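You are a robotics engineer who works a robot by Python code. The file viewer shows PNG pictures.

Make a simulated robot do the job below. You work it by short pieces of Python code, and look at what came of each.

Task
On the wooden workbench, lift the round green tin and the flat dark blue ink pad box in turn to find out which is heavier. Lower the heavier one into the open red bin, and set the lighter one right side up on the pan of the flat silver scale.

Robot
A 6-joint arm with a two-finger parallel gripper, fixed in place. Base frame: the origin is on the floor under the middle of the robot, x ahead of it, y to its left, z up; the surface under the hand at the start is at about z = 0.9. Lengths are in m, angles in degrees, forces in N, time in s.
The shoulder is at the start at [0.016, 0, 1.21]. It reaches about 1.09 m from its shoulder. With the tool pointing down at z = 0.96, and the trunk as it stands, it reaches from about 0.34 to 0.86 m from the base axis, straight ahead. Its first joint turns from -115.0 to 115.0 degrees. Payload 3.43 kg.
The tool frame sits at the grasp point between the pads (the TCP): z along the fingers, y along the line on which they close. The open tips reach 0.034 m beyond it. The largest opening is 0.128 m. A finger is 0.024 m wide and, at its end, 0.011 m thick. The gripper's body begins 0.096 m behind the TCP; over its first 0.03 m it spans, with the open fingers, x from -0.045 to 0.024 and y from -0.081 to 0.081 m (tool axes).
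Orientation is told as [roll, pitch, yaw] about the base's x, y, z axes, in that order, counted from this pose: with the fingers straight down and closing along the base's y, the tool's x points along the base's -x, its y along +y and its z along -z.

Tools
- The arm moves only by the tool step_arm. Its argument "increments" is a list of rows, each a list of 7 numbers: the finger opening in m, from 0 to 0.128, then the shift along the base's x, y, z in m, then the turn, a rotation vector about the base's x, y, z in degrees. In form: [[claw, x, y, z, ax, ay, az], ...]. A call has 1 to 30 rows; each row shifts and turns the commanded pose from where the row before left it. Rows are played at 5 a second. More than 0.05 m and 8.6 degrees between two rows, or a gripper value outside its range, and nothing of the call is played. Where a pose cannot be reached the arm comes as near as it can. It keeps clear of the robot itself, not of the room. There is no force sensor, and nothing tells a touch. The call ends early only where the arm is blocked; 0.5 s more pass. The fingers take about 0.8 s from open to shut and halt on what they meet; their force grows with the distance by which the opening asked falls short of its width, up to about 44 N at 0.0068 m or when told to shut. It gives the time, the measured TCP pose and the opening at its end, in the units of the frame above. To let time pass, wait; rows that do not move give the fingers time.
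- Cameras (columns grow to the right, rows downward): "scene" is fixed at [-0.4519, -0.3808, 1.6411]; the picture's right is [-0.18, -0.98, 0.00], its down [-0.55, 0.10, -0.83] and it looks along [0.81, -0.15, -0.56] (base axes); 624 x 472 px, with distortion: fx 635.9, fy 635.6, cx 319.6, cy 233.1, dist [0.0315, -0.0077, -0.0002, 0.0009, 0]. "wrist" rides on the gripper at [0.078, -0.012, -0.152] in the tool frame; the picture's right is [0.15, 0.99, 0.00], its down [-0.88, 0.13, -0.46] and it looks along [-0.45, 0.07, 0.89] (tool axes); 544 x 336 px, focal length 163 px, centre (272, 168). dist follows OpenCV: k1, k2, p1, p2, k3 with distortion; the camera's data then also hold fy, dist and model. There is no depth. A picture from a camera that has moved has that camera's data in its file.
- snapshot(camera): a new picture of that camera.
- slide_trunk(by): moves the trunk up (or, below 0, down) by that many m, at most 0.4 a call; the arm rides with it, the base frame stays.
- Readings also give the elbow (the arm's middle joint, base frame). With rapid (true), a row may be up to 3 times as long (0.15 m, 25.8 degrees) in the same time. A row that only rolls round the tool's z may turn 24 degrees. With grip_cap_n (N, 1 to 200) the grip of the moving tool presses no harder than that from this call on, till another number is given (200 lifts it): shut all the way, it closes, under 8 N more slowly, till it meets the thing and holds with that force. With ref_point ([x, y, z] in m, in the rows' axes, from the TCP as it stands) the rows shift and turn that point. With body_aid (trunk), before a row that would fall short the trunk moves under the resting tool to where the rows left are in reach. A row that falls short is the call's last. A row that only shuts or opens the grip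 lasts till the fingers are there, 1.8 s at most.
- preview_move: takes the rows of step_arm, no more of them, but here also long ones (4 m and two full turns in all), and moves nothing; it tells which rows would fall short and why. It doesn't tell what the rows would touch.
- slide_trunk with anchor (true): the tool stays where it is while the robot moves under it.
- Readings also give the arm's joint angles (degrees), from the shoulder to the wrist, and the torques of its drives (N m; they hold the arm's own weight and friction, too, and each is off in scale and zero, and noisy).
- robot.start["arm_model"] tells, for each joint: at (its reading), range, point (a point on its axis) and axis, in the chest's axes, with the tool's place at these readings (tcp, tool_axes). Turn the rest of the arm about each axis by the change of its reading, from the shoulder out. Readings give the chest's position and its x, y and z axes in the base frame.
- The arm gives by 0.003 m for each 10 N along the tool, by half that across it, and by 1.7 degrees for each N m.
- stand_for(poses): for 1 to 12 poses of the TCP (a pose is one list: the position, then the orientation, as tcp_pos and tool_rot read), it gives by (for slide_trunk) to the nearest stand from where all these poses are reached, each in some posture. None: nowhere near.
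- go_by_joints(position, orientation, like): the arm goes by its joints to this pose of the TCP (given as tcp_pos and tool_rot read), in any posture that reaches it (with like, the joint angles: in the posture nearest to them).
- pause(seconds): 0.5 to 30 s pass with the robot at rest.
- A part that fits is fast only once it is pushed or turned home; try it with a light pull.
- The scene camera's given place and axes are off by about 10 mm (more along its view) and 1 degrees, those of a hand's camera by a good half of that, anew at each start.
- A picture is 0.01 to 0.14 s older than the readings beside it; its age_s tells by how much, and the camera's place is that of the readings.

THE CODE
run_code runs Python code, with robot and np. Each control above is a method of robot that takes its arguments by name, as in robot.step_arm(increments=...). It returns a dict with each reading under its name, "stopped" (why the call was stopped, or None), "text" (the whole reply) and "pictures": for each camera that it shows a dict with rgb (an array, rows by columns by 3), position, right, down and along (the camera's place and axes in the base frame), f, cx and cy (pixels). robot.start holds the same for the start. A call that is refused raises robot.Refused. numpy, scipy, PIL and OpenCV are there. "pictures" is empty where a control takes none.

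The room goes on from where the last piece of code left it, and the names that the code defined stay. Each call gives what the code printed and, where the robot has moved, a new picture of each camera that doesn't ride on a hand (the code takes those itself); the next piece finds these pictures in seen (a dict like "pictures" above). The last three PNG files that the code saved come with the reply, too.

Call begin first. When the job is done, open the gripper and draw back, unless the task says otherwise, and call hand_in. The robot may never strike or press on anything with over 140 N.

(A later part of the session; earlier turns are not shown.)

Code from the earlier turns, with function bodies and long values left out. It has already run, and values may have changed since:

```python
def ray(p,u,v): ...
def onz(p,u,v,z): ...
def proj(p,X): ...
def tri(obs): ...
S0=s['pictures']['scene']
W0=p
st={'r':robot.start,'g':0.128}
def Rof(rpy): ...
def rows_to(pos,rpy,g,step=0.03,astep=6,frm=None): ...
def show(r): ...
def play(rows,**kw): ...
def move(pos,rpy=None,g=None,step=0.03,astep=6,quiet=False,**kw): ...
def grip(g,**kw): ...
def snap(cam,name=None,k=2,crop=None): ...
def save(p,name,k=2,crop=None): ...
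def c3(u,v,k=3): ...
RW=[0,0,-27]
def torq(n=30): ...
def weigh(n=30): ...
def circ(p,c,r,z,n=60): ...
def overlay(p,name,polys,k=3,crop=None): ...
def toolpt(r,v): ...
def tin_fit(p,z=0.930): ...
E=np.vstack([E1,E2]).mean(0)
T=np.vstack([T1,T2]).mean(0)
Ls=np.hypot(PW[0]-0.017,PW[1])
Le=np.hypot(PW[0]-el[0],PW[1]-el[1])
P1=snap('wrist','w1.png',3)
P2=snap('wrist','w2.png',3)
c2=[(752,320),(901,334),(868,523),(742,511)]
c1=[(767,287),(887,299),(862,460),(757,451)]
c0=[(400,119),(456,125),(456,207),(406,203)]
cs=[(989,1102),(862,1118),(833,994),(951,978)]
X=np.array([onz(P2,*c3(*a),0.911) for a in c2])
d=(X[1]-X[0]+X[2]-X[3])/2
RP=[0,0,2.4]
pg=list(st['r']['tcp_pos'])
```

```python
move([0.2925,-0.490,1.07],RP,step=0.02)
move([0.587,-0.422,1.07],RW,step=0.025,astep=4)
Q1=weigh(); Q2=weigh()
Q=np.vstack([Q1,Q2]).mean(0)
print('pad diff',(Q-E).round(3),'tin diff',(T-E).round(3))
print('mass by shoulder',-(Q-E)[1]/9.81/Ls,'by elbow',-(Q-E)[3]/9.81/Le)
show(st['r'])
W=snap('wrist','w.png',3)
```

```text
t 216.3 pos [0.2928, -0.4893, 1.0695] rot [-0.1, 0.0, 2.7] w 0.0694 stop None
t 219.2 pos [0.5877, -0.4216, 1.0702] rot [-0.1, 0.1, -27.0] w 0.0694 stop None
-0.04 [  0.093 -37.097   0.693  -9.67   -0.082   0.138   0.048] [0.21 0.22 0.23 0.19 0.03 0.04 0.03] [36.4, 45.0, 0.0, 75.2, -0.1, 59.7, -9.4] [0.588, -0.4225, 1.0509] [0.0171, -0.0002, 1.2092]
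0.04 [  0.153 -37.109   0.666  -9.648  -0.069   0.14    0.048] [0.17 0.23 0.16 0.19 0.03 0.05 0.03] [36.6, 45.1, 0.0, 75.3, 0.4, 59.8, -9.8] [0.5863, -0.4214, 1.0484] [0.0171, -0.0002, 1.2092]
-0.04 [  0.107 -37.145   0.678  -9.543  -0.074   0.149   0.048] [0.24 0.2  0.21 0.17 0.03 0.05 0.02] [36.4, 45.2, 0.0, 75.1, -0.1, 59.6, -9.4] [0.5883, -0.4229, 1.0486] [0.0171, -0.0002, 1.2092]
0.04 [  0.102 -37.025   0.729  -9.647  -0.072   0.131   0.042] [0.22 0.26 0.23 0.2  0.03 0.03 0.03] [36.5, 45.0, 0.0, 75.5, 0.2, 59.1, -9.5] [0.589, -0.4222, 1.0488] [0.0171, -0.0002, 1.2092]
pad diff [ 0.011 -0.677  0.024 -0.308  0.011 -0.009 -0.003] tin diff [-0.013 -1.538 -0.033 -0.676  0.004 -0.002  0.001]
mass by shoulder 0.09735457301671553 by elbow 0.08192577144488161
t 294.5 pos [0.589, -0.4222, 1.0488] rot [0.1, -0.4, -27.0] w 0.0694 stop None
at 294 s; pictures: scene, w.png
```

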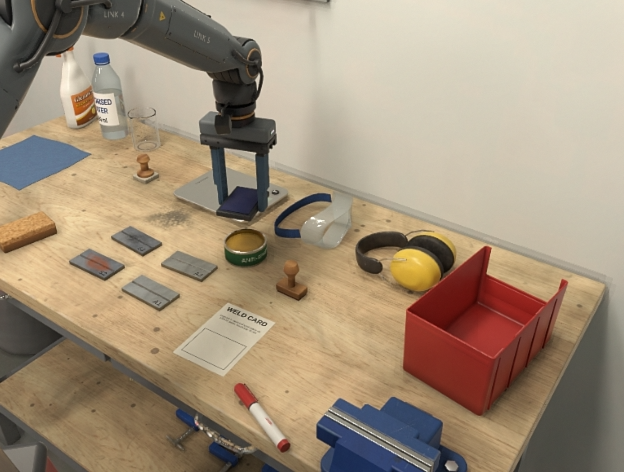

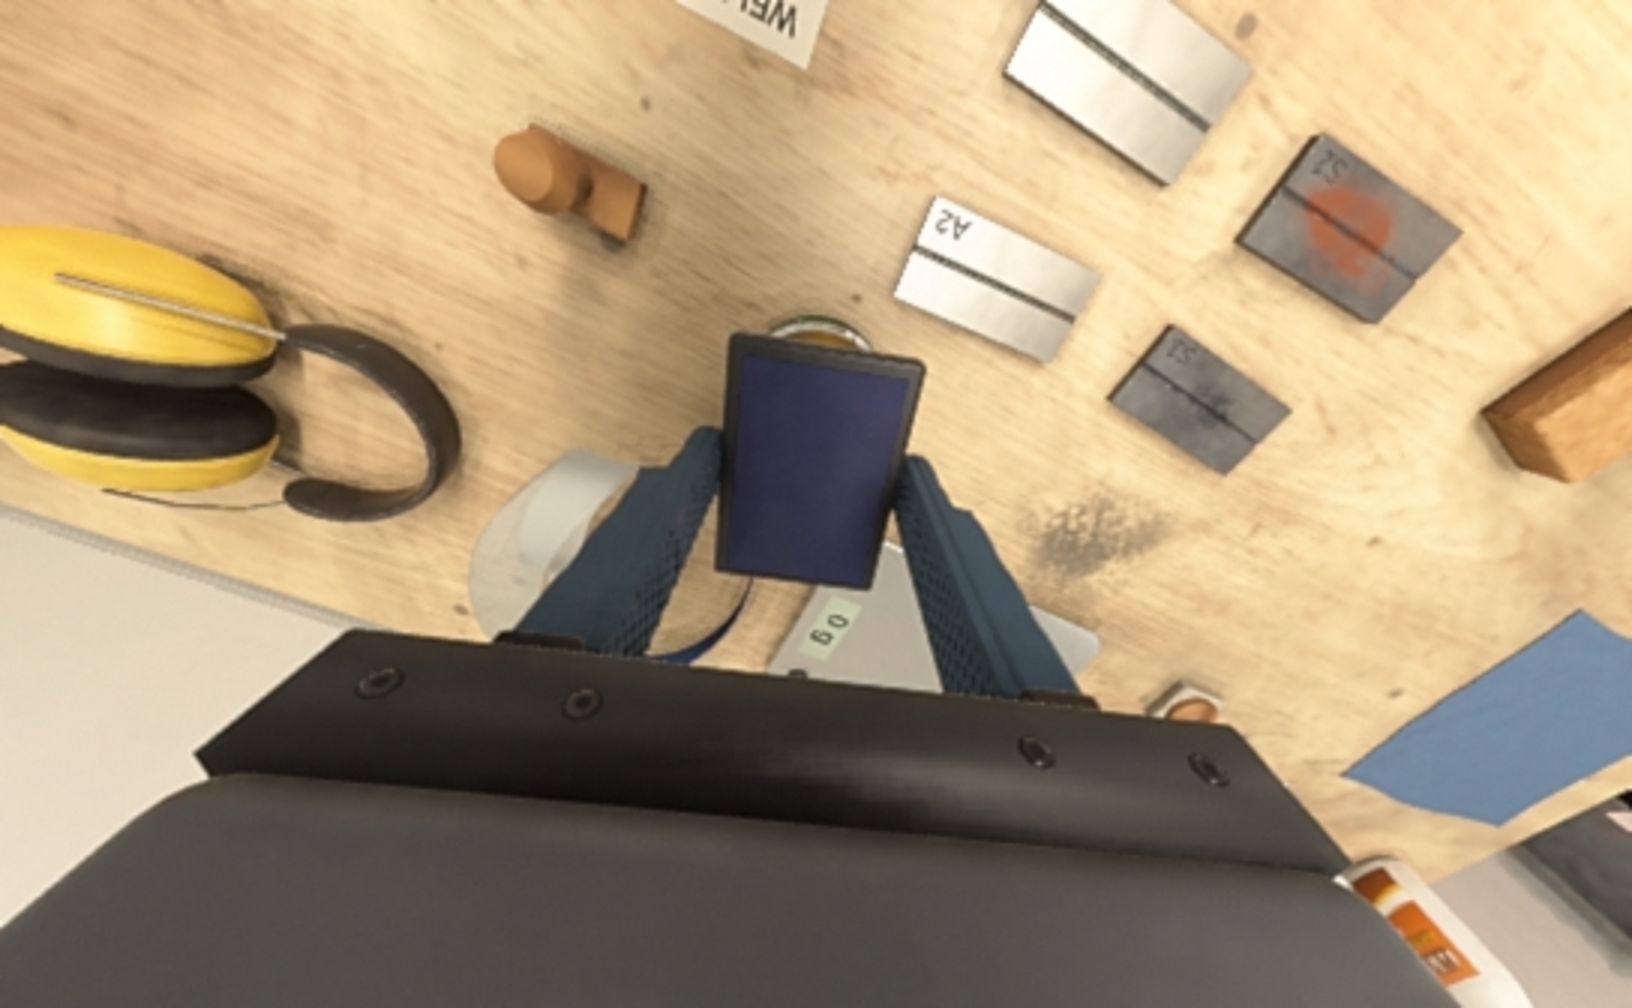

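```python
move([0.587,-0.422,1.07],RW,step=0.02)
move([0.2925,-0.490,1.07],RP,step=0.025,astep=4)
move([0.2925,-0.490,0.95],RP,step=0.02)
move([0.2925,-0.490,0.940],RP,step=0.004)
move([0.2925,-0.490,0.9355],RP,step=0.002)
print(torq(4)[0])
grip(0.08); grip(0.10)
move([0.2925,-0.490,1.0],RP,step=0.015)
P3=snap('wrist','w1.png',2)
move([0.2925,-0.490,1.15],RP,step=0.03)
print(robot.preview_move(increments=rows_to([0.22,-0.75,1.15],[0,0,-53],0.10))['text'])
```

```text
t 295.3 pos [0.5868, -0.4213, 1.0707] rot [0.0, 0.1, -27.0] w 0.0694 stop None
t 298.2 pos [0.2922, -0.4907, 1.068] rot [0.2, -0.2, 2.1] w 0.0694 stop None
t 299.9 pos [0.2916, -0.4911, 0.9515] rot [-0.3, 0.1, 2.6] w 0.0694 stop None
t 300.7 pos [0.2939, -0.4886, 0.9389] rot [0.4, 0.0, 2.7] w 0.0694 stop None
t 301.6 pos [0.2916, -0.4906, 0.9363] rot [-0.1, 0.2, 2.0] w 0.0694 stop None
[ -0.1    -31.0225   0.565   -6.6725  -0.0925   0.1325   0.0525]
t 304.4 pos [0.2916, -0.4907, 0.9363] rot [-0.1, 0.2, 2.0] w 0.0806 stop None
t 305.1 pos [0.2916, -0.4908, 0.9362] rot [-0.1, 0.2, 2.0] w 0.1007 stop None
t 306.5 pos [0.2932, -0.4889, 1.0002] rot [-0.1, 0.2, 2.0] w 0.1007 stop None
t 307.9 pos [0.2917, -0.4895, 1.1488] rot [0.0, -0.2, 2.7] w 0.1007 stop None
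every row is in reach
at 308 s; pictures: scene, w1.png
```

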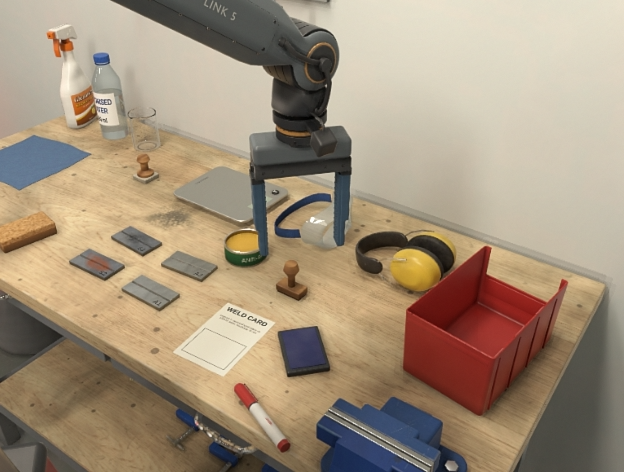

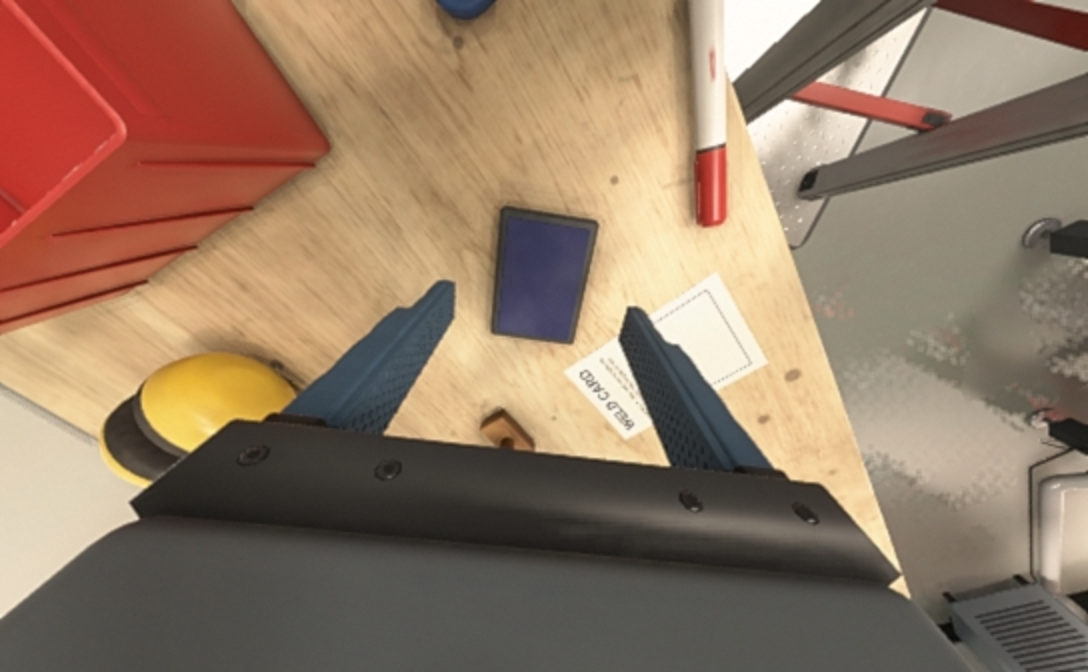

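```python
move([0.22,-0.75,1.17],[0,0,-53])
B1=snap('wrist','w1.png',3)
move([0.24,-0.775,1.10],[0,0,-53],step=0.02)
B2=snap('wrist','w2.png',3)
SB=snap('scene','s.png',4,(370,80,624,430))
print(st['r']['text'])
```

```text
t 310.4 pos [0.219, -0.751, 1.1692] rot [0.3, 0.1, -53.0] w 0.1007 stop None
t 311.5 pos [0.2417, -0.7751, 1.1034] rot [-0.2, -0.1, -52.9] w 0.1007 stop None
clock: 311.5
tcp_pos: [0.2417, -0.7751, 1.1034]
tool_rot: [-0.2, -0.1, -52.9]
gripper_width: 0.1007
joint angles: [73.8, 60.5, 0.0, 38.9, -0.1, 80.5, -20.9]
joint torques: [1.06, -42.17, 0.7, -10.53, -0.04, 0.1, 0.05]
elbow: [0.1245, -0.3683, 1.3813]
joints allow a turn about the tool's z of: [190.0, -150.0]
trunk travel left (down, up): [-0.725, 0.065]
chest position: [0.017, -0.0002, 1.2093]
chest axes: [[1.0, 0.0, 0.0001], [0.0, 1.0, 0.0001], [-0.0001, -0.0001, 1.0]]
at 312 s; pictures: scene, w1.png, w2.png, s.png
```

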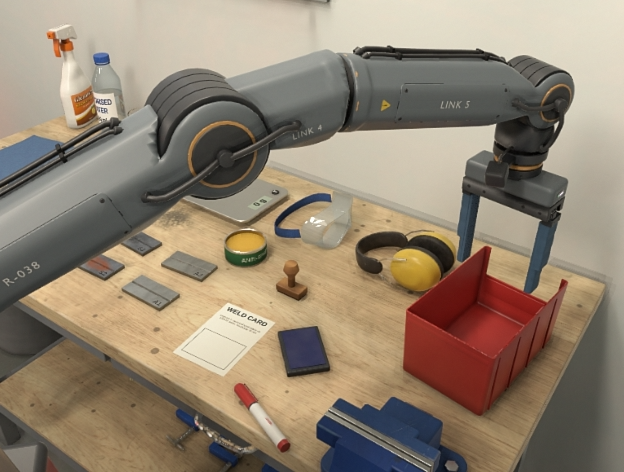

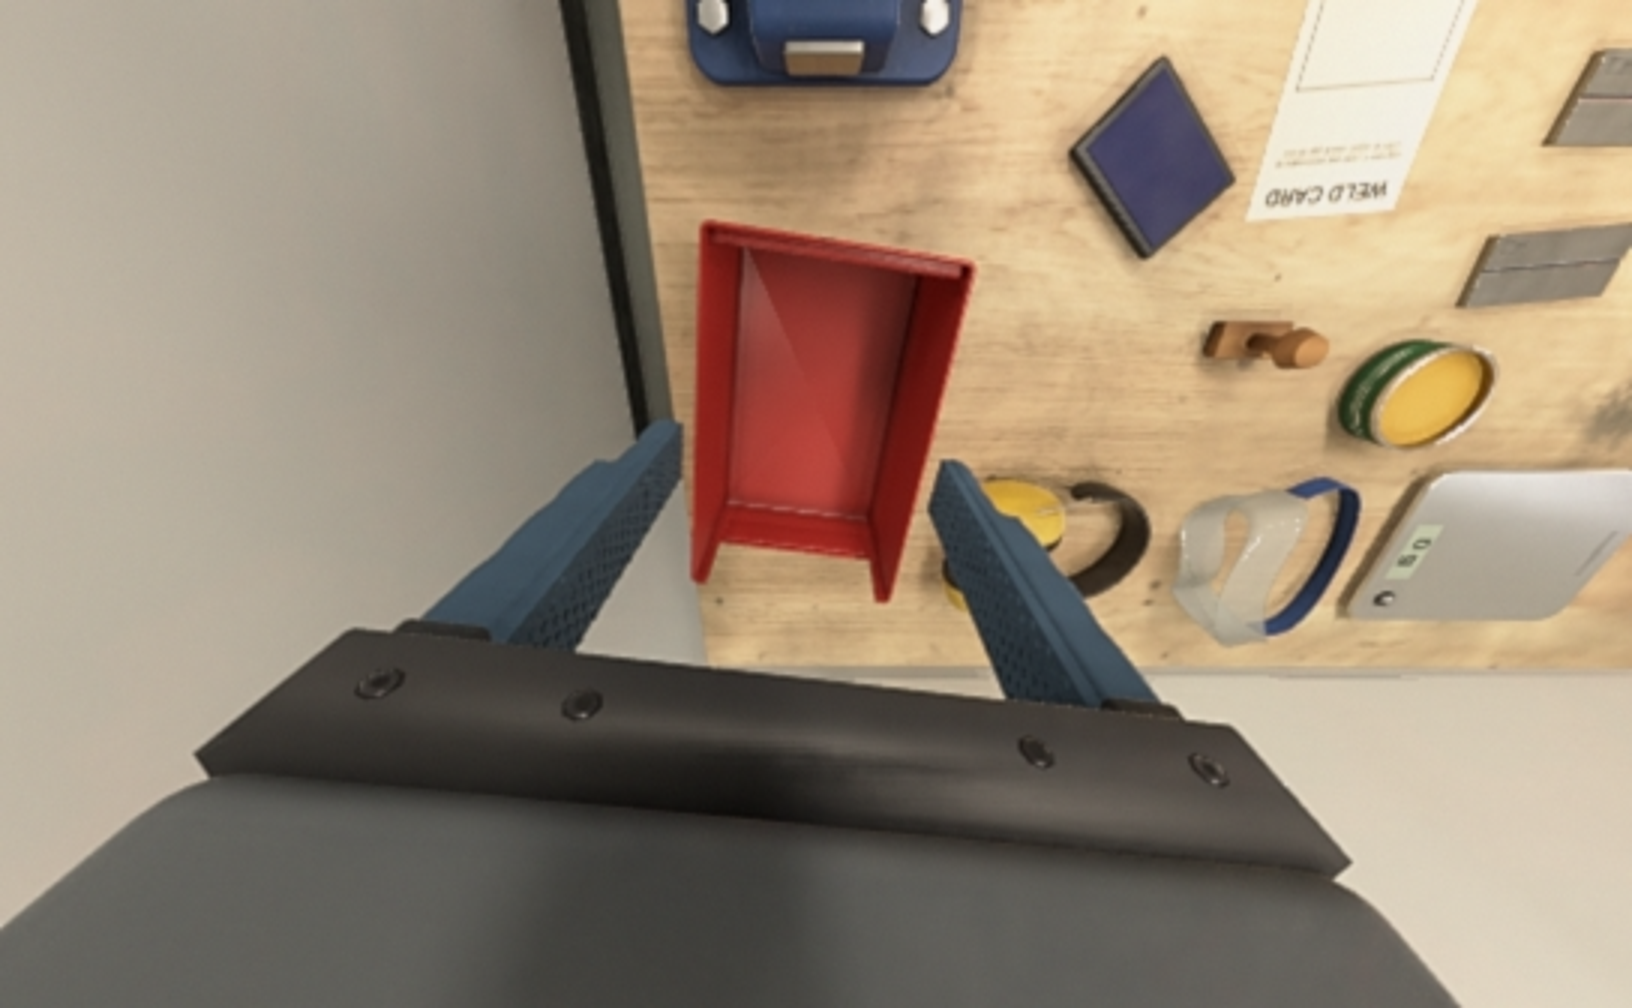

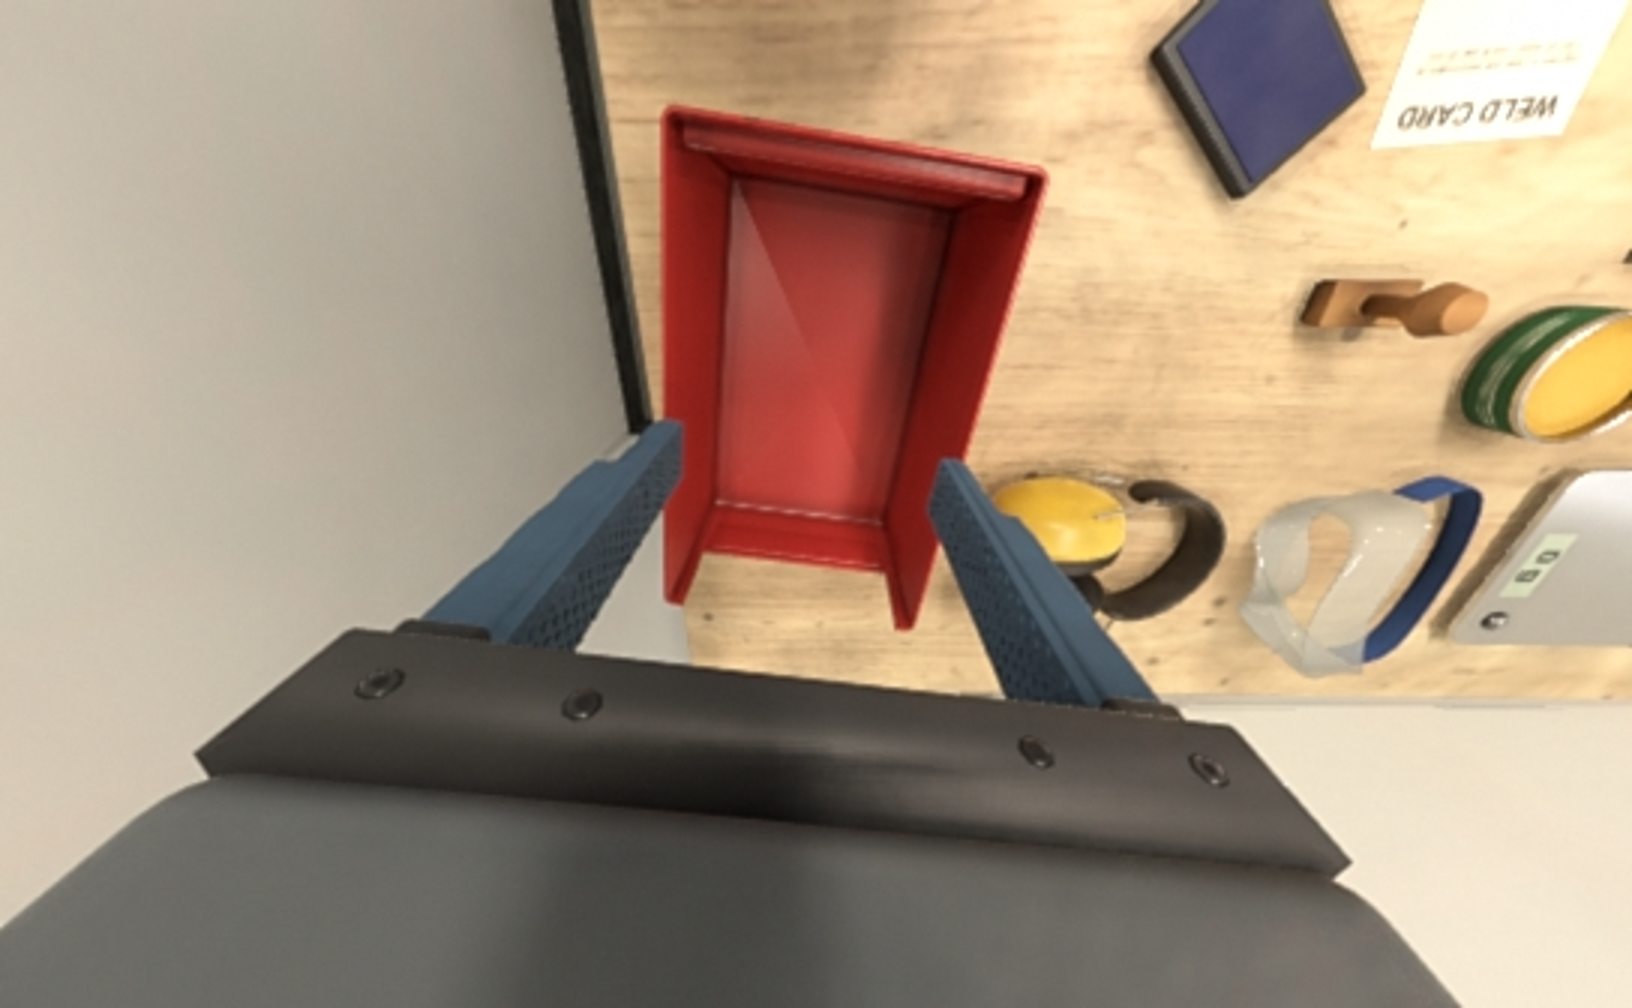

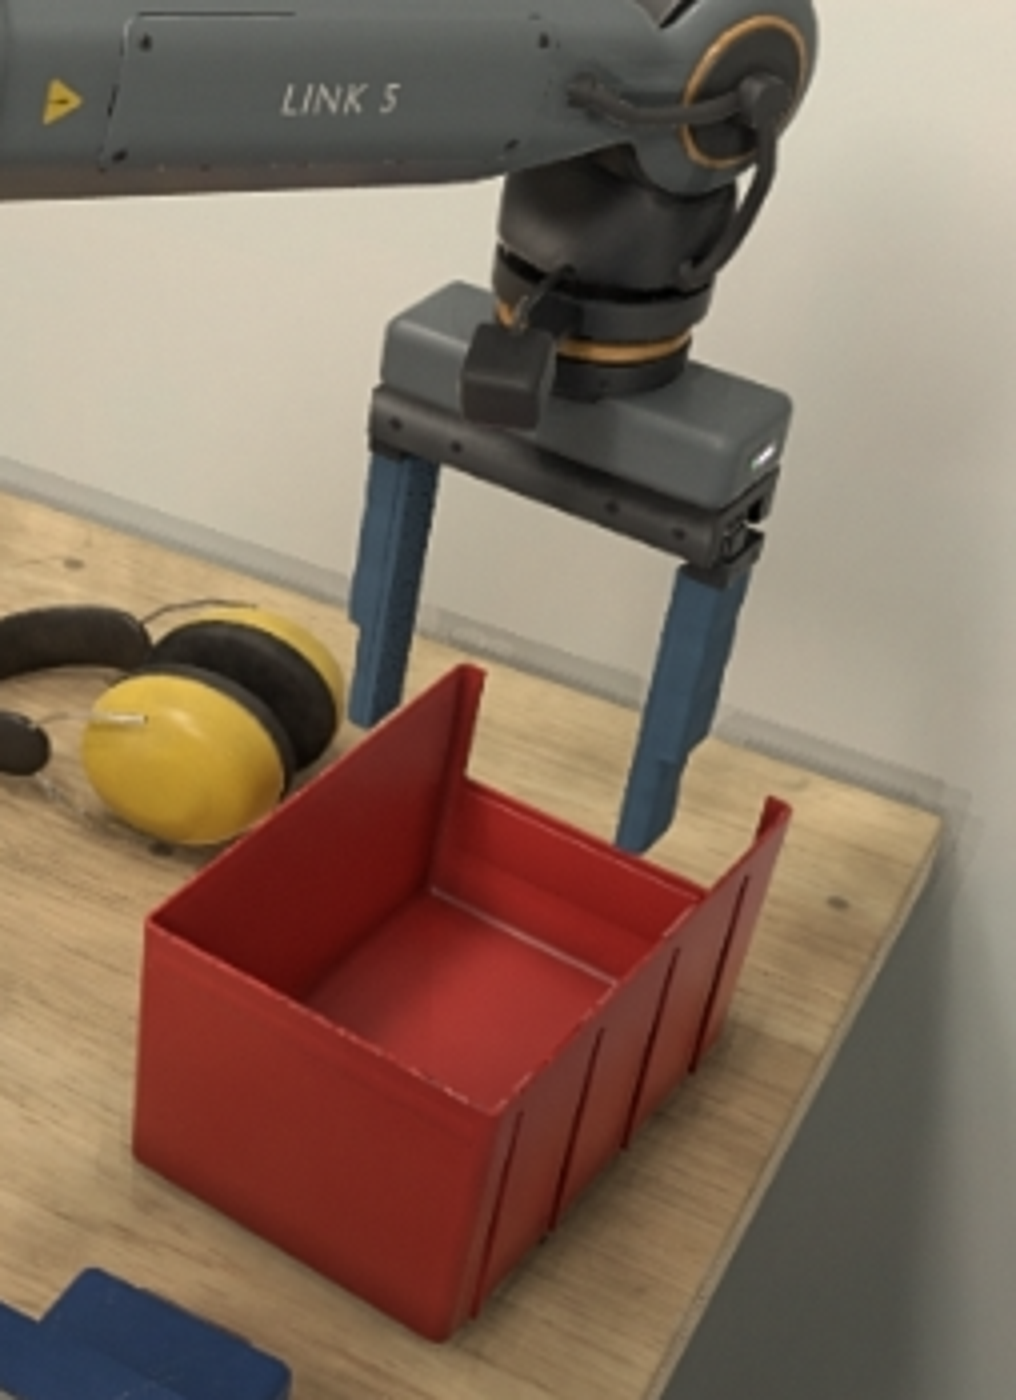

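```python
def sb(u,v): a=c3(u,v,4); return (a[0]+370,a[1]+80)
pts={'near+y':((975,263),(1047,172),(148,920)),'near-y':((703,222),(665,106),(500,1115)),'far+y':((886,601),(908,630),(468,665)),'far-y':((695,582),(668,603),(790,803)),
'floor far+y':((868,518),(882,523),(432,888))}
rim={}
for k,(a,b,c) in pts.items():
    X,e=tri([(B1,*c3(*a)),(B2,*c3(*b)),(SB,*sb(*c))]); rim[k]=X; print(k,X,e, tri([(B1,*c3(*a)),(B2,*c3(*b))])[0], onz(B2,*c3(*b),1.024))
for k,b in dict(a=(733,177),b=(952,210),c=(882,523),d=(717,503)).items(): print(k,onz(B2,*c3(*b),0.904))
C=np.mean([rim[k] for k in ['near+y','near-y','far+y','far-y']],0); print(C)
d=rim['far+y']-rim['near+y']+rim['far-y']-rim['near-y']; print(np.linalg.norm(d)/2,np.degrees(np.arctan2(d[1],d[0])))
d=rim['far+y']-rim['far-y']+rim['near+y']-rim['near-y']; print(np.linalg.norm(d)/2,np.degrees(np.arctan2(d[1],d[0])))
save(S0,'s.png',8,(165,155,300,235))
```

```text
near+y [ 0.2274 -0.6365  1.0234] [array([-1.1,  0.4]), array([-0.8, -0.1]), array([-1.5, -0.9])] [ 0.2295 -0.6337  1.0174] [ 0.2281 -0.6362  1.024 ]
near-y [ 0.1103 -0.7261  1.0216] [array([-0.5, -0.4]), array([1. , 0.4]), array([ 0.4, -0.1])] [ 0.1123 -0.7257  1.0298] [ 0.1101 -0.7265  1.024 ]
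far+y [ 0.3845 -0.8323  1.0029] [array([-0.4,  0.8]), array([ 0., -1.]), array([-0.4, -0.3])] [ 0.361  -0.8179  1.0351] [ 0.3698 -0.8245  1.024 ]
far-y [ 0.2566 -0.9146  1.0168] [array([-0. , -0.5]), array([ 1.6, -1.3]), array([ 2.3, -1.5])] [ 0.2469 -0.8915  1.0497] [ 0.2542 -0.9129  1.024 ]
floor far+y [ 0.3684 -0.8242  0.8913] [array([-0.6,  0.4]), array([ 0. , -0.3]), array([-1.1, -0.2])] [ 0.3825 -0.8314  0.8635] [ 0.302  -0.7864  1.024 ]
a [ 0.1201 -0.728   0.904 ]
b [ 0.226  -0.6448  0.904 ]
c [ 0.3626 -0.821   0.904 ]
d [ 0.2554 -0.9038  0.904 ]
[ 0.2447 -0.7774  1.0162]
0.24509340639475374 -51.70816470494461
0.14978527962897578 35.024059638364086
at 312 s; pictures: s.png
```

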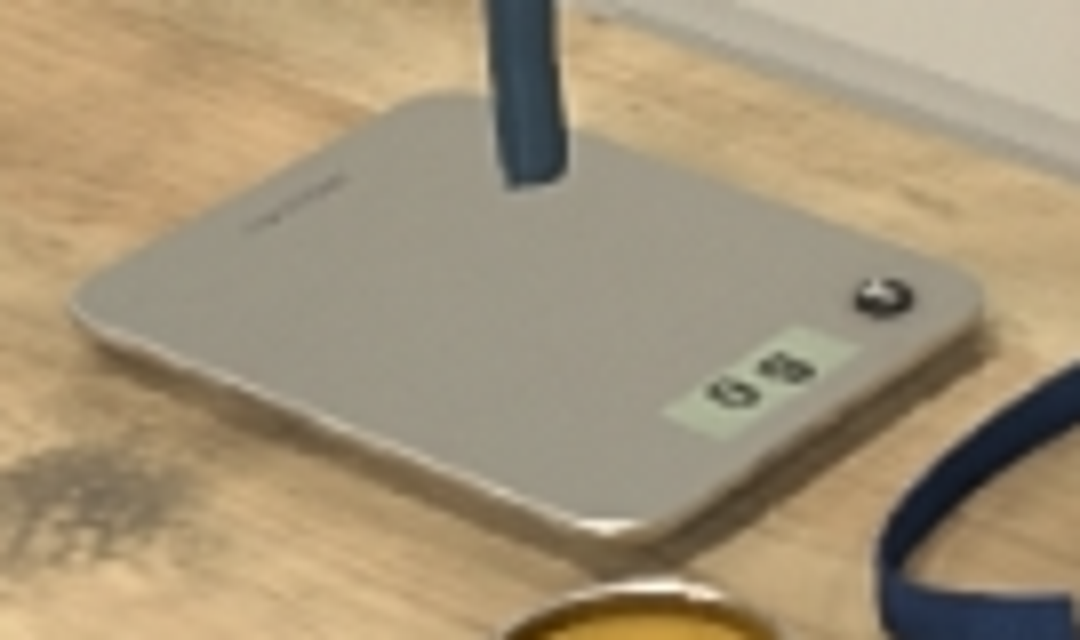

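```python
move([0.24,-0.775,1.14],[0,0,-53],step=0.02)
move([0.586,-0.4225,1.12],RW,g=0.125)
move([0.586,-0.4225,0.99],RW,step=0.02)
robot.pause(seconds=2)
c,rad=tin_fit(snap('wrist')); print(c,rad)
if np.linalg.norm(c-[0.586,-0.4225])<0.006:
    move([c[0]-0.0005,c[1],0.943],RW,step=0.008)
W=snap('wrist','w.png',3); print(tin_fit(W))
```

```text
t 312.3 pos [0.2386, -0.7743, 1.1395] rot [-0.2, -0.2, -52.9] w 0.1007 stop None
t 316.2 pos [0.5869, -0.4262, 1.1187] rot [0.0, 0.3, -27.0] w 0.1255 stop None
t 318.0 pos [0.5858, -0.4192, 0.9905] rot [0.3, -0.1, -27.0] w 0.1255 stop None
[ 0.5854 -0.4217] 0.03772846399598006
t 321.5 pos [0.5845, -0.4225, 0.9433] rot [0.0, -0.2, -27.0] w 0.1255 stop None
(array([ 0.5857, -0.4209]), np.float64(0.03702377131571975))
at 322 s; pictures: scene, w.png
```

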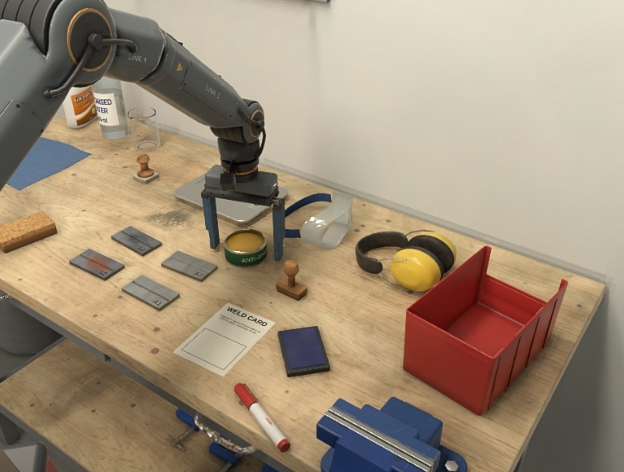

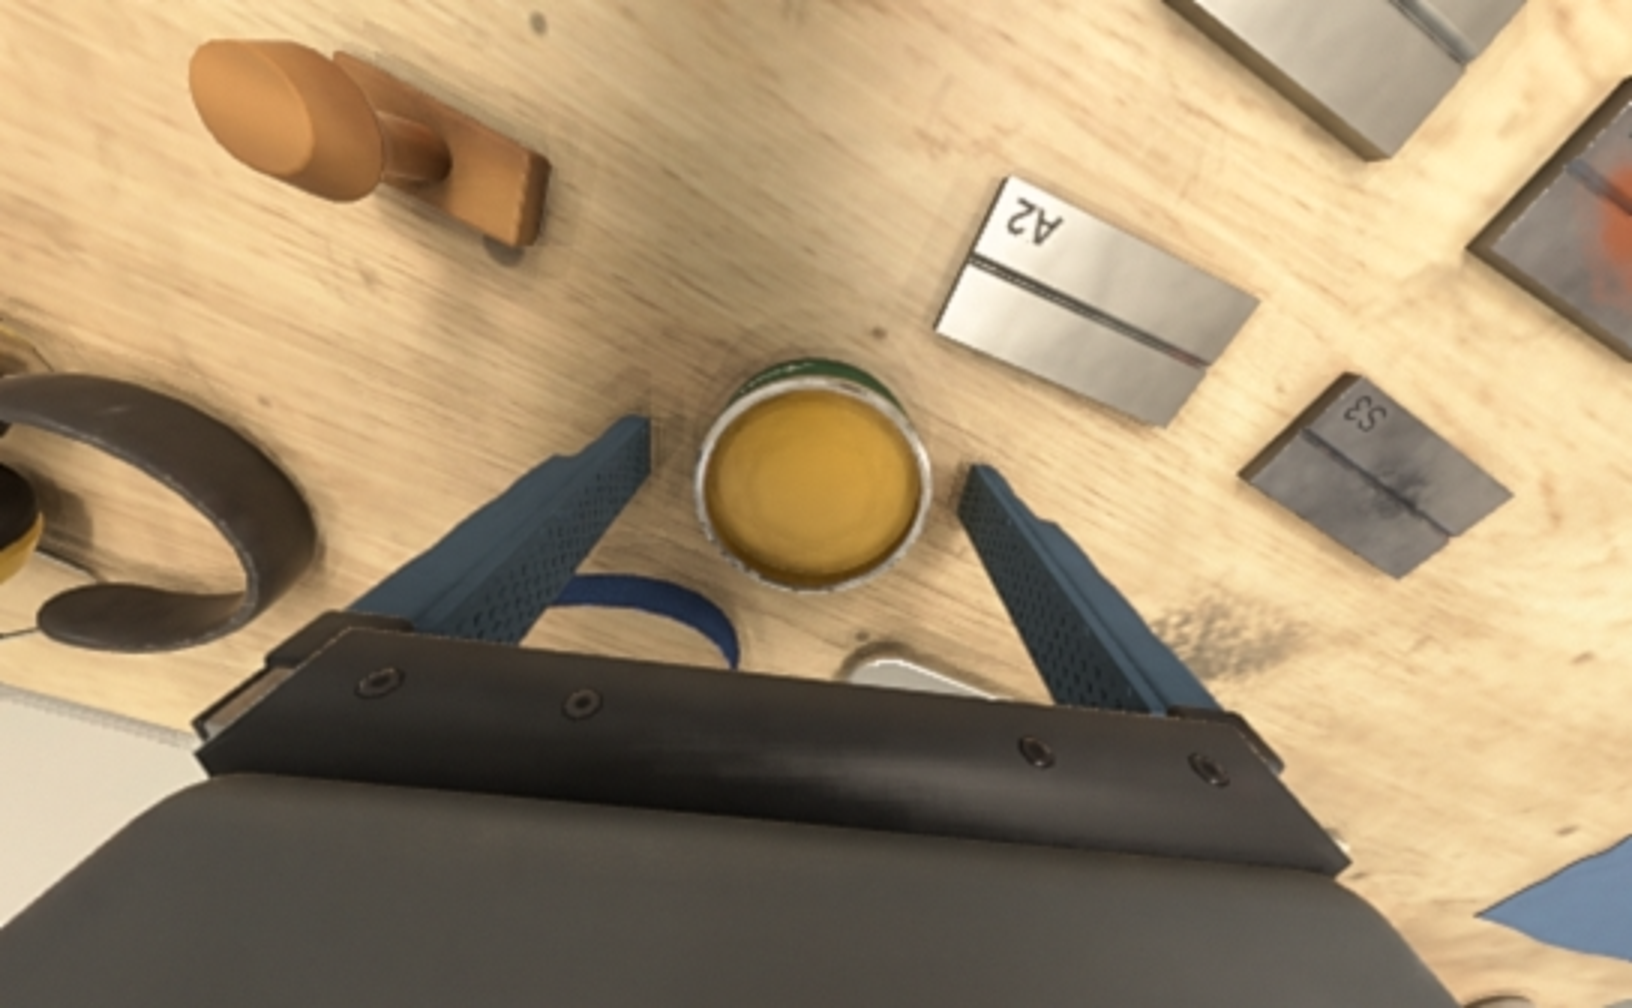

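```python
grip(0.0,grip_cap_n=20); robot.pause(seconds=0.5)
zg_tin=st['r']['tcp_pos'][2]
move([0.585,-0.422,0.98],RW,step=0.01)
move([0.585,-0.422,1.13],RW,step=0.025)
assert st['r']['gripper_width']>0.08
RB=[0,0,37.7]
print(robot.preview_move(increments=rows_to([0.241,-0.774,1.13],RB,0,0.025,4)+[[0,0,0,-0.185,0,0,0]])['text'])
move([0.241,-0.774,1.13],RB,step=0.025,astep=4)
move([0.241,-0.774,1.085],RB,step=0.015)
W=snap('wrist','w.png',3)
snap('scene','s.png',4,(370,80,624,430))
```

```text
t 324.3 pos [0.5845, -0.4224, 0.9436] rot [0.0, -0.2, -27.0] w 0.0834 stop None
t 326.0 pos [0.5846, -0.4214, 0.9796] rot [0.0, -0.1, -27.0] w 0.0834 stop None
t 327.9 pos [0.5855, -0.4218, 1.1318] rot [-0.2, 0.2, -27.0] w 0.0834 stop None
every row is in reach
t 332.3 pos [0.2402, -0.7741, 1.129] rot [-0.2, 0.2, 37.6] w 0.0834 stop None
t 333.4 pos [0.24, -0.7738, 1.0858] rot [0.1, -0.2, 37.5] w 0.0834 stop None
at 333 s; pictures: scene, w.png, s.png
```

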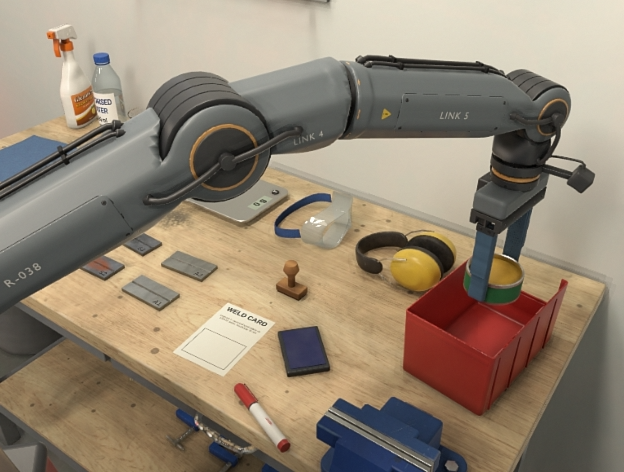

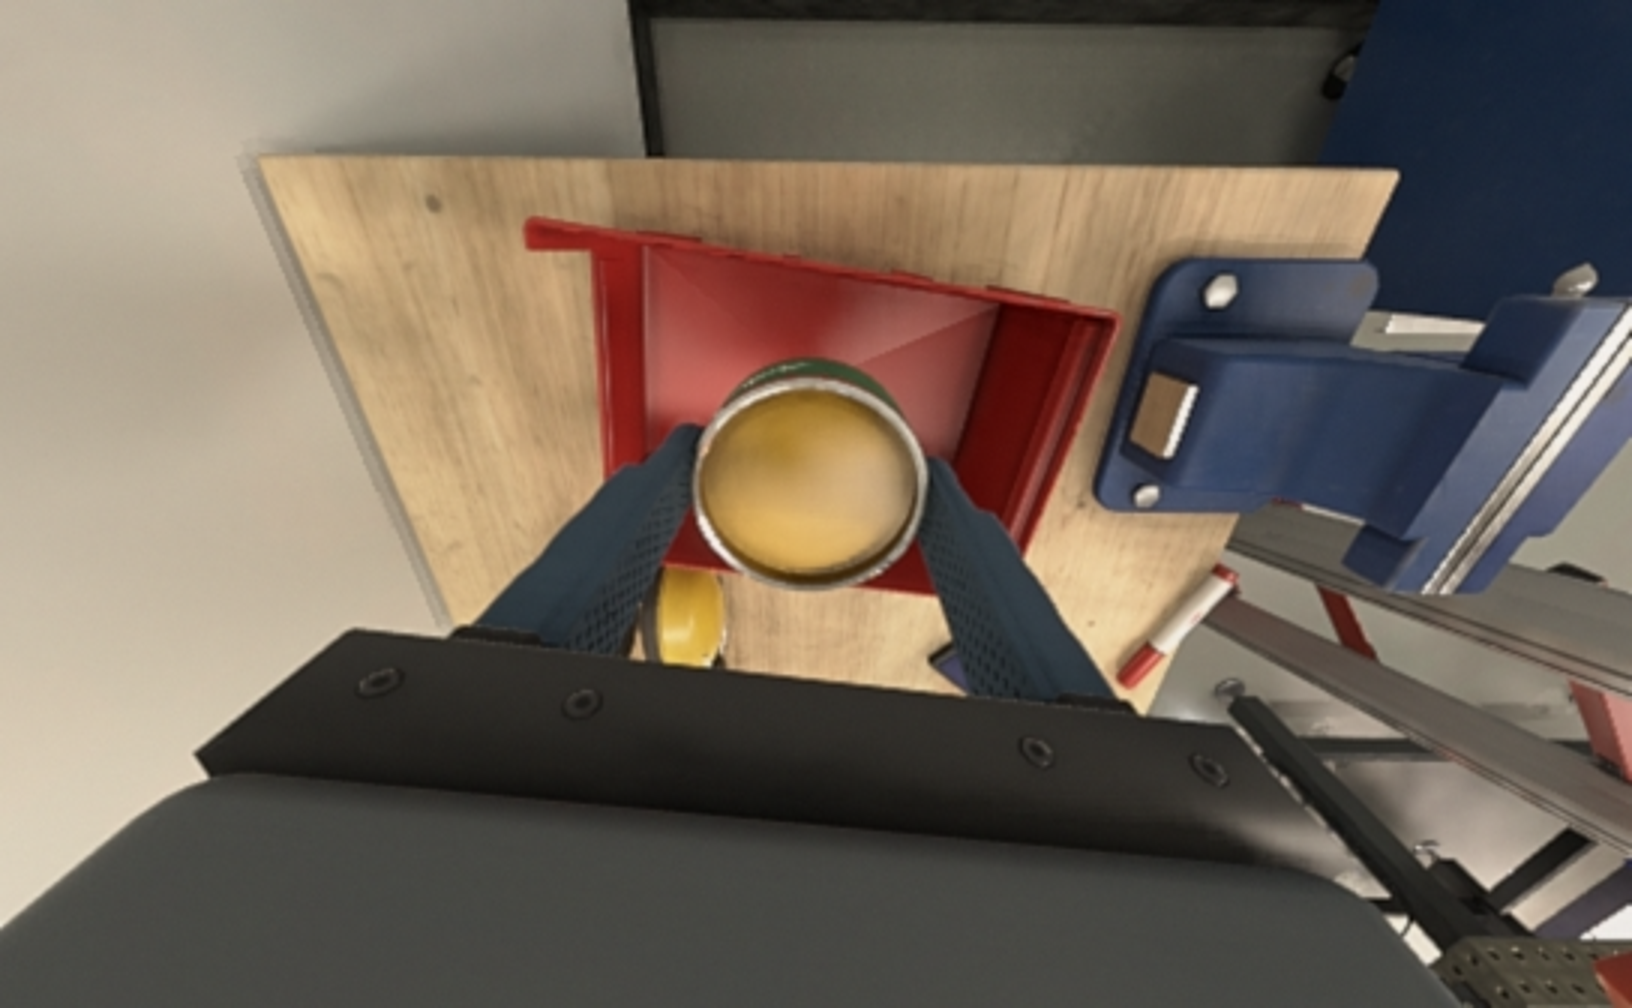

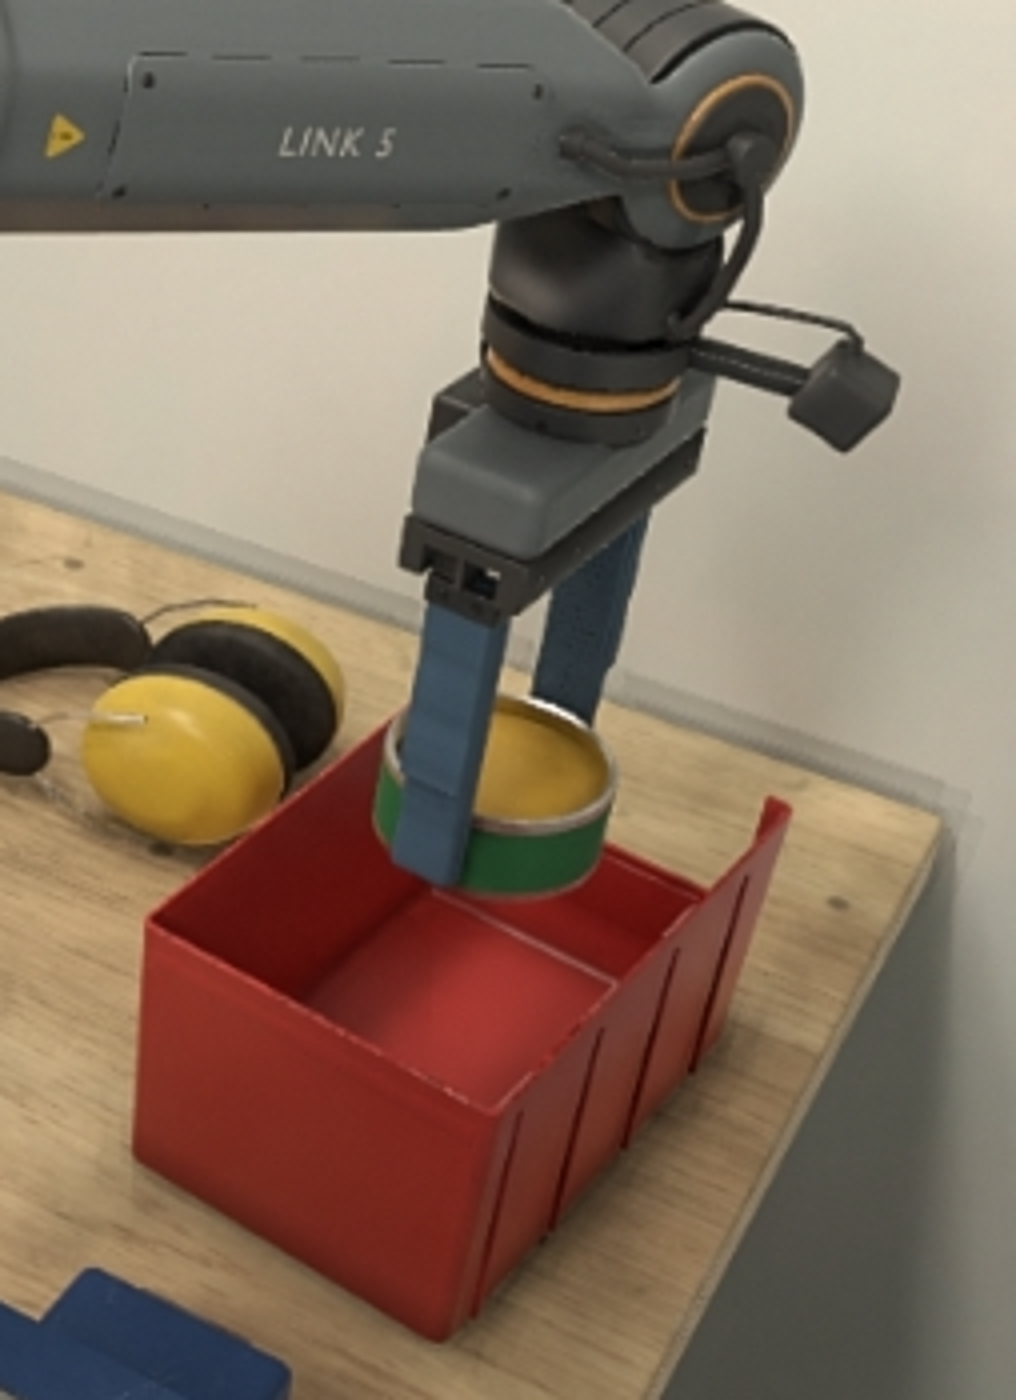

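```python
move([0.241,-0.774,1.02],RB,step=0.012)
move([0.241,-0.774,0.958],RB,step=0.008)
b=torq(8)[0]; print(b)
def down_until(b,dz=0.0015,nmax=12,thr=1.8,zmin=0):
    for i in range(nmax):
        play([[st['g'],0,0,-dz,0,0,0]])
        m=torq(4)[0]; d=m-b
        print(st['r']['tcp_pos'],st['r']['tool_rot'],d[[1,3,5]].round(2))
        if d[1]>thr or st['r']['tcp_pos'][2]<=zmin: break
down_until(b,zmin=0.942)
W=snap('wrist','w.png',3)
snap('scene','s.png',4,(370,80,624,430))
```

```text
t 335.0 pos [0.2425, -0.7742, 1.0176] rot [0.1, -0.2, 37.5] w 0.0834 stop None
t 336.9 pos [0.2435, -0.7744, 0.9599] rot [-0.2, 0.2, 38.0] w 0.0834 stop None
[ -0.0475 -44.8575   0.7137 -10.6075  -0.105    0.0875   0.0338]
[0.2414, -0.7744, 0.9578] [-0.2, 0.2, 38.0] [-0.16  0.08  0.02]
[0.2421, -0.7751, 0.9559] [-0.2, 0.2, 38.0] [0.01 0.26 0.03]
[0.2432, -0.7739, 0.954] [-0.2, 0.2, 38.0] [0.06 0.22 0.  ]
[0.2429, -0.7754, 0.9534] [-0.2, 0.2, 38.0] [-0.27  0.01 -0.  ]
[0.2425, -0.7761, 0.9511] [-0.2, 0.2, 38.0] [ 0.03  0.19 -0.01]
[0.2428, -0.7756, 0.9515] [-0.2, 0.2, 38.0] [-0.19  0.25  0.02]
[0.2431, -0.7754, 0.9485] [-0.2, 0.2, 38.0] [-0.26  0.23 -0.  ]
[0.2423, -0.7753, 0.948] [-0.2, 0.0, 38.0] [1.73 0.88 0.09]
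[0.2427, -0.7756, 0.9469] [-0.1, 0.0, 38.0] [ 4.18  1.73 -0.12]
at 364 s; pictures: scene, w.png, s.png
```

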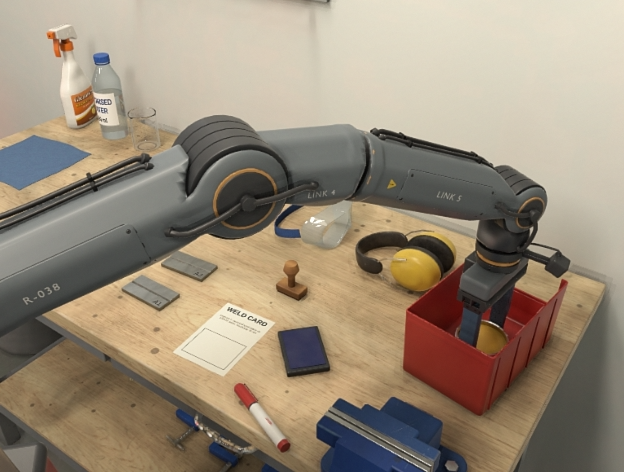

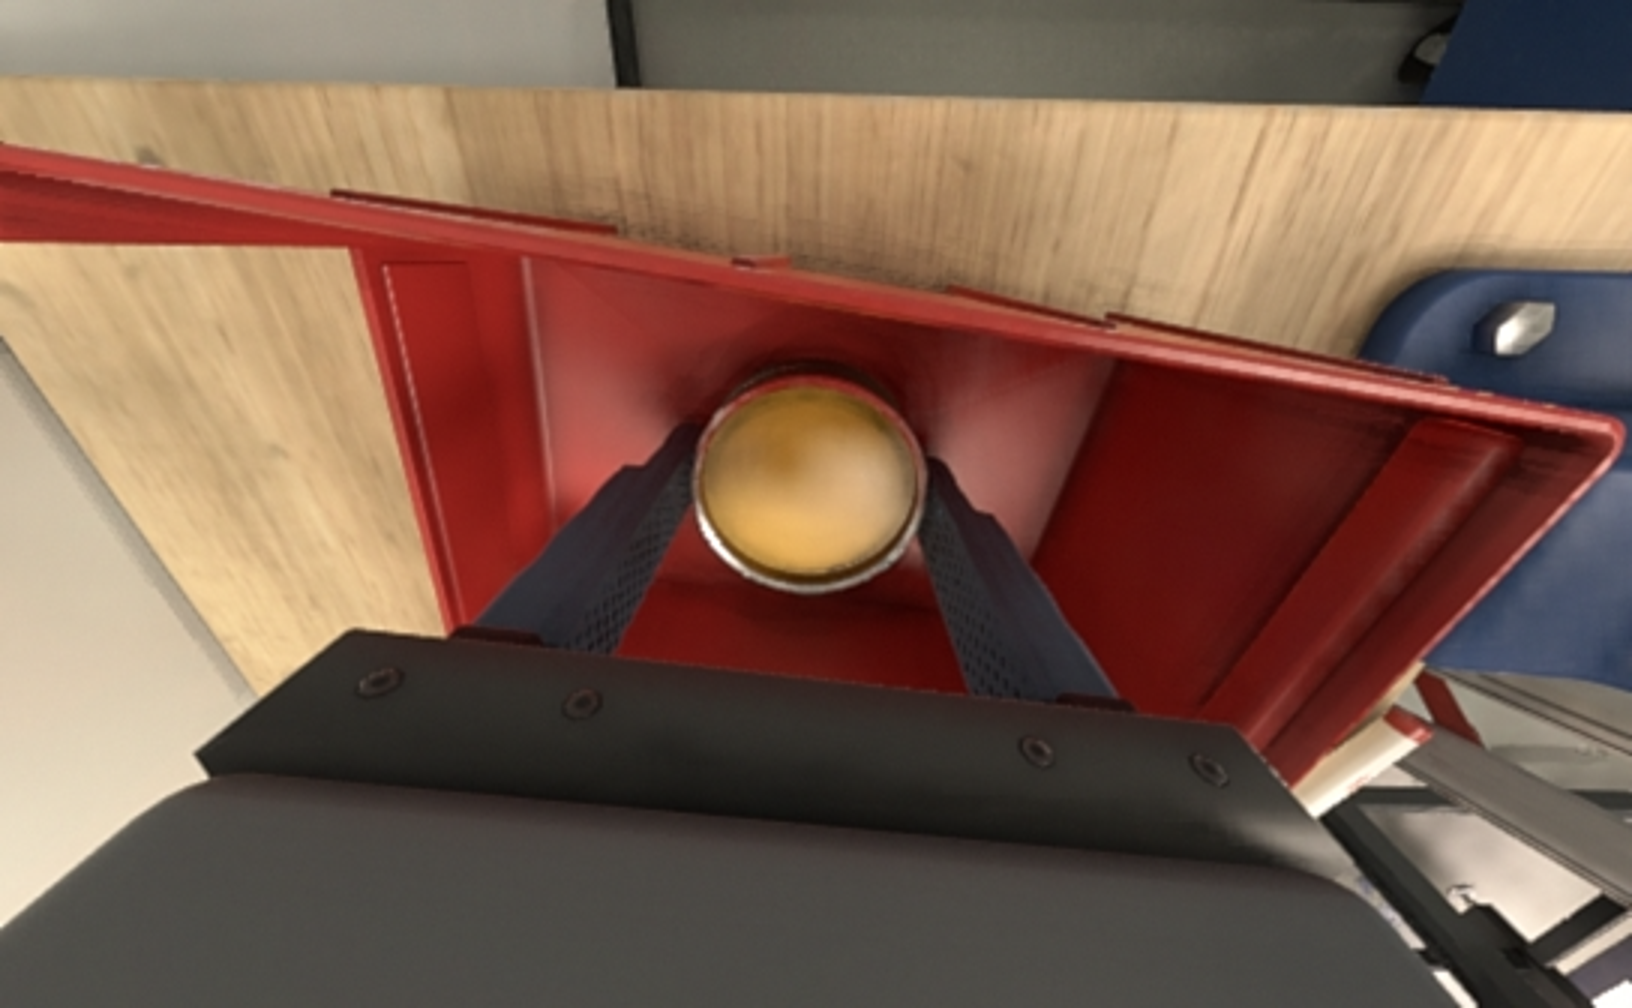

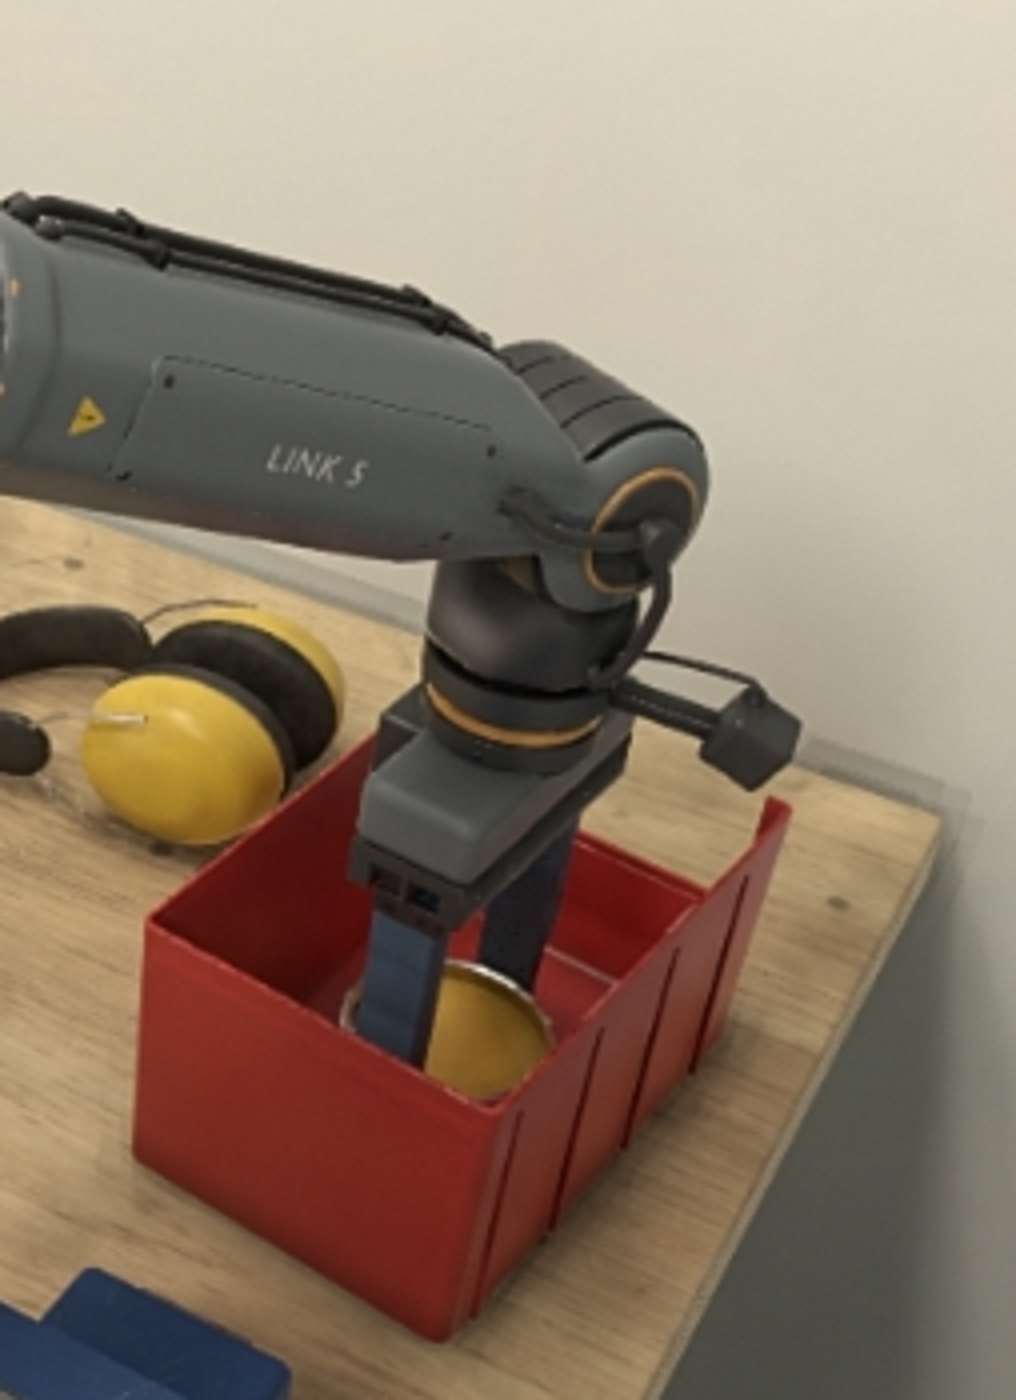

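```python
grip(0.095); grip(0.112)
move([0.2425,-0.7755,1.0],RB,step=0.012)
move([0.2425,-0.7755,1.14],RB,step=0.025)
W=snap('wrist','w.png',2)
for tilt in (10,13,15,18,20,25):
    for z in (0.95,1.0):
        x=0.815-0.034*np.sin(np.radians(tilt))*np.cos(np.radians(27)); y=-0.405+0.034*np.sin(np.radians(tilt))*np.sin(np.radians(27))
        print(tilt,z,robot.stand_for(poses=[[x,y,z,0,-tilt,-27]])['text'])
```

```text
t 364.4 pos [0.2424, -0.7757, 0.9452] rot [-0.1, 0.0, 38.0] w 0.0955 stop None
t 365.1 pos [0.2425, -0.7753, 0.9454] rot [-0.1, 0.0, 38.0] w 0.1125 stop None
t 366.6 pos [0.243, -0.7758, 0.9996] rot [0.1, 0.2, 37.5] w 0.1125 stop None
t 368.2 pos [0.2423, -0.775, 1.1399] rot [0.0, 0.2, 37.6] w 0.1125 stop None
10 0.95 by: None
10 1.0 by: None
13 0.95 by: None
13 1.0 by: None
15 0.95 by: -0.2
15 1.0 by: None
18 0.95 by: -0.2
18 1.0 by: -0.1
20 0.95 by: -0.2
20 1.0 by: -0.1
25 0.95 by: -0.2
25 1.0 by: -0.1
at 368 s; pictures: scene, w.png
```

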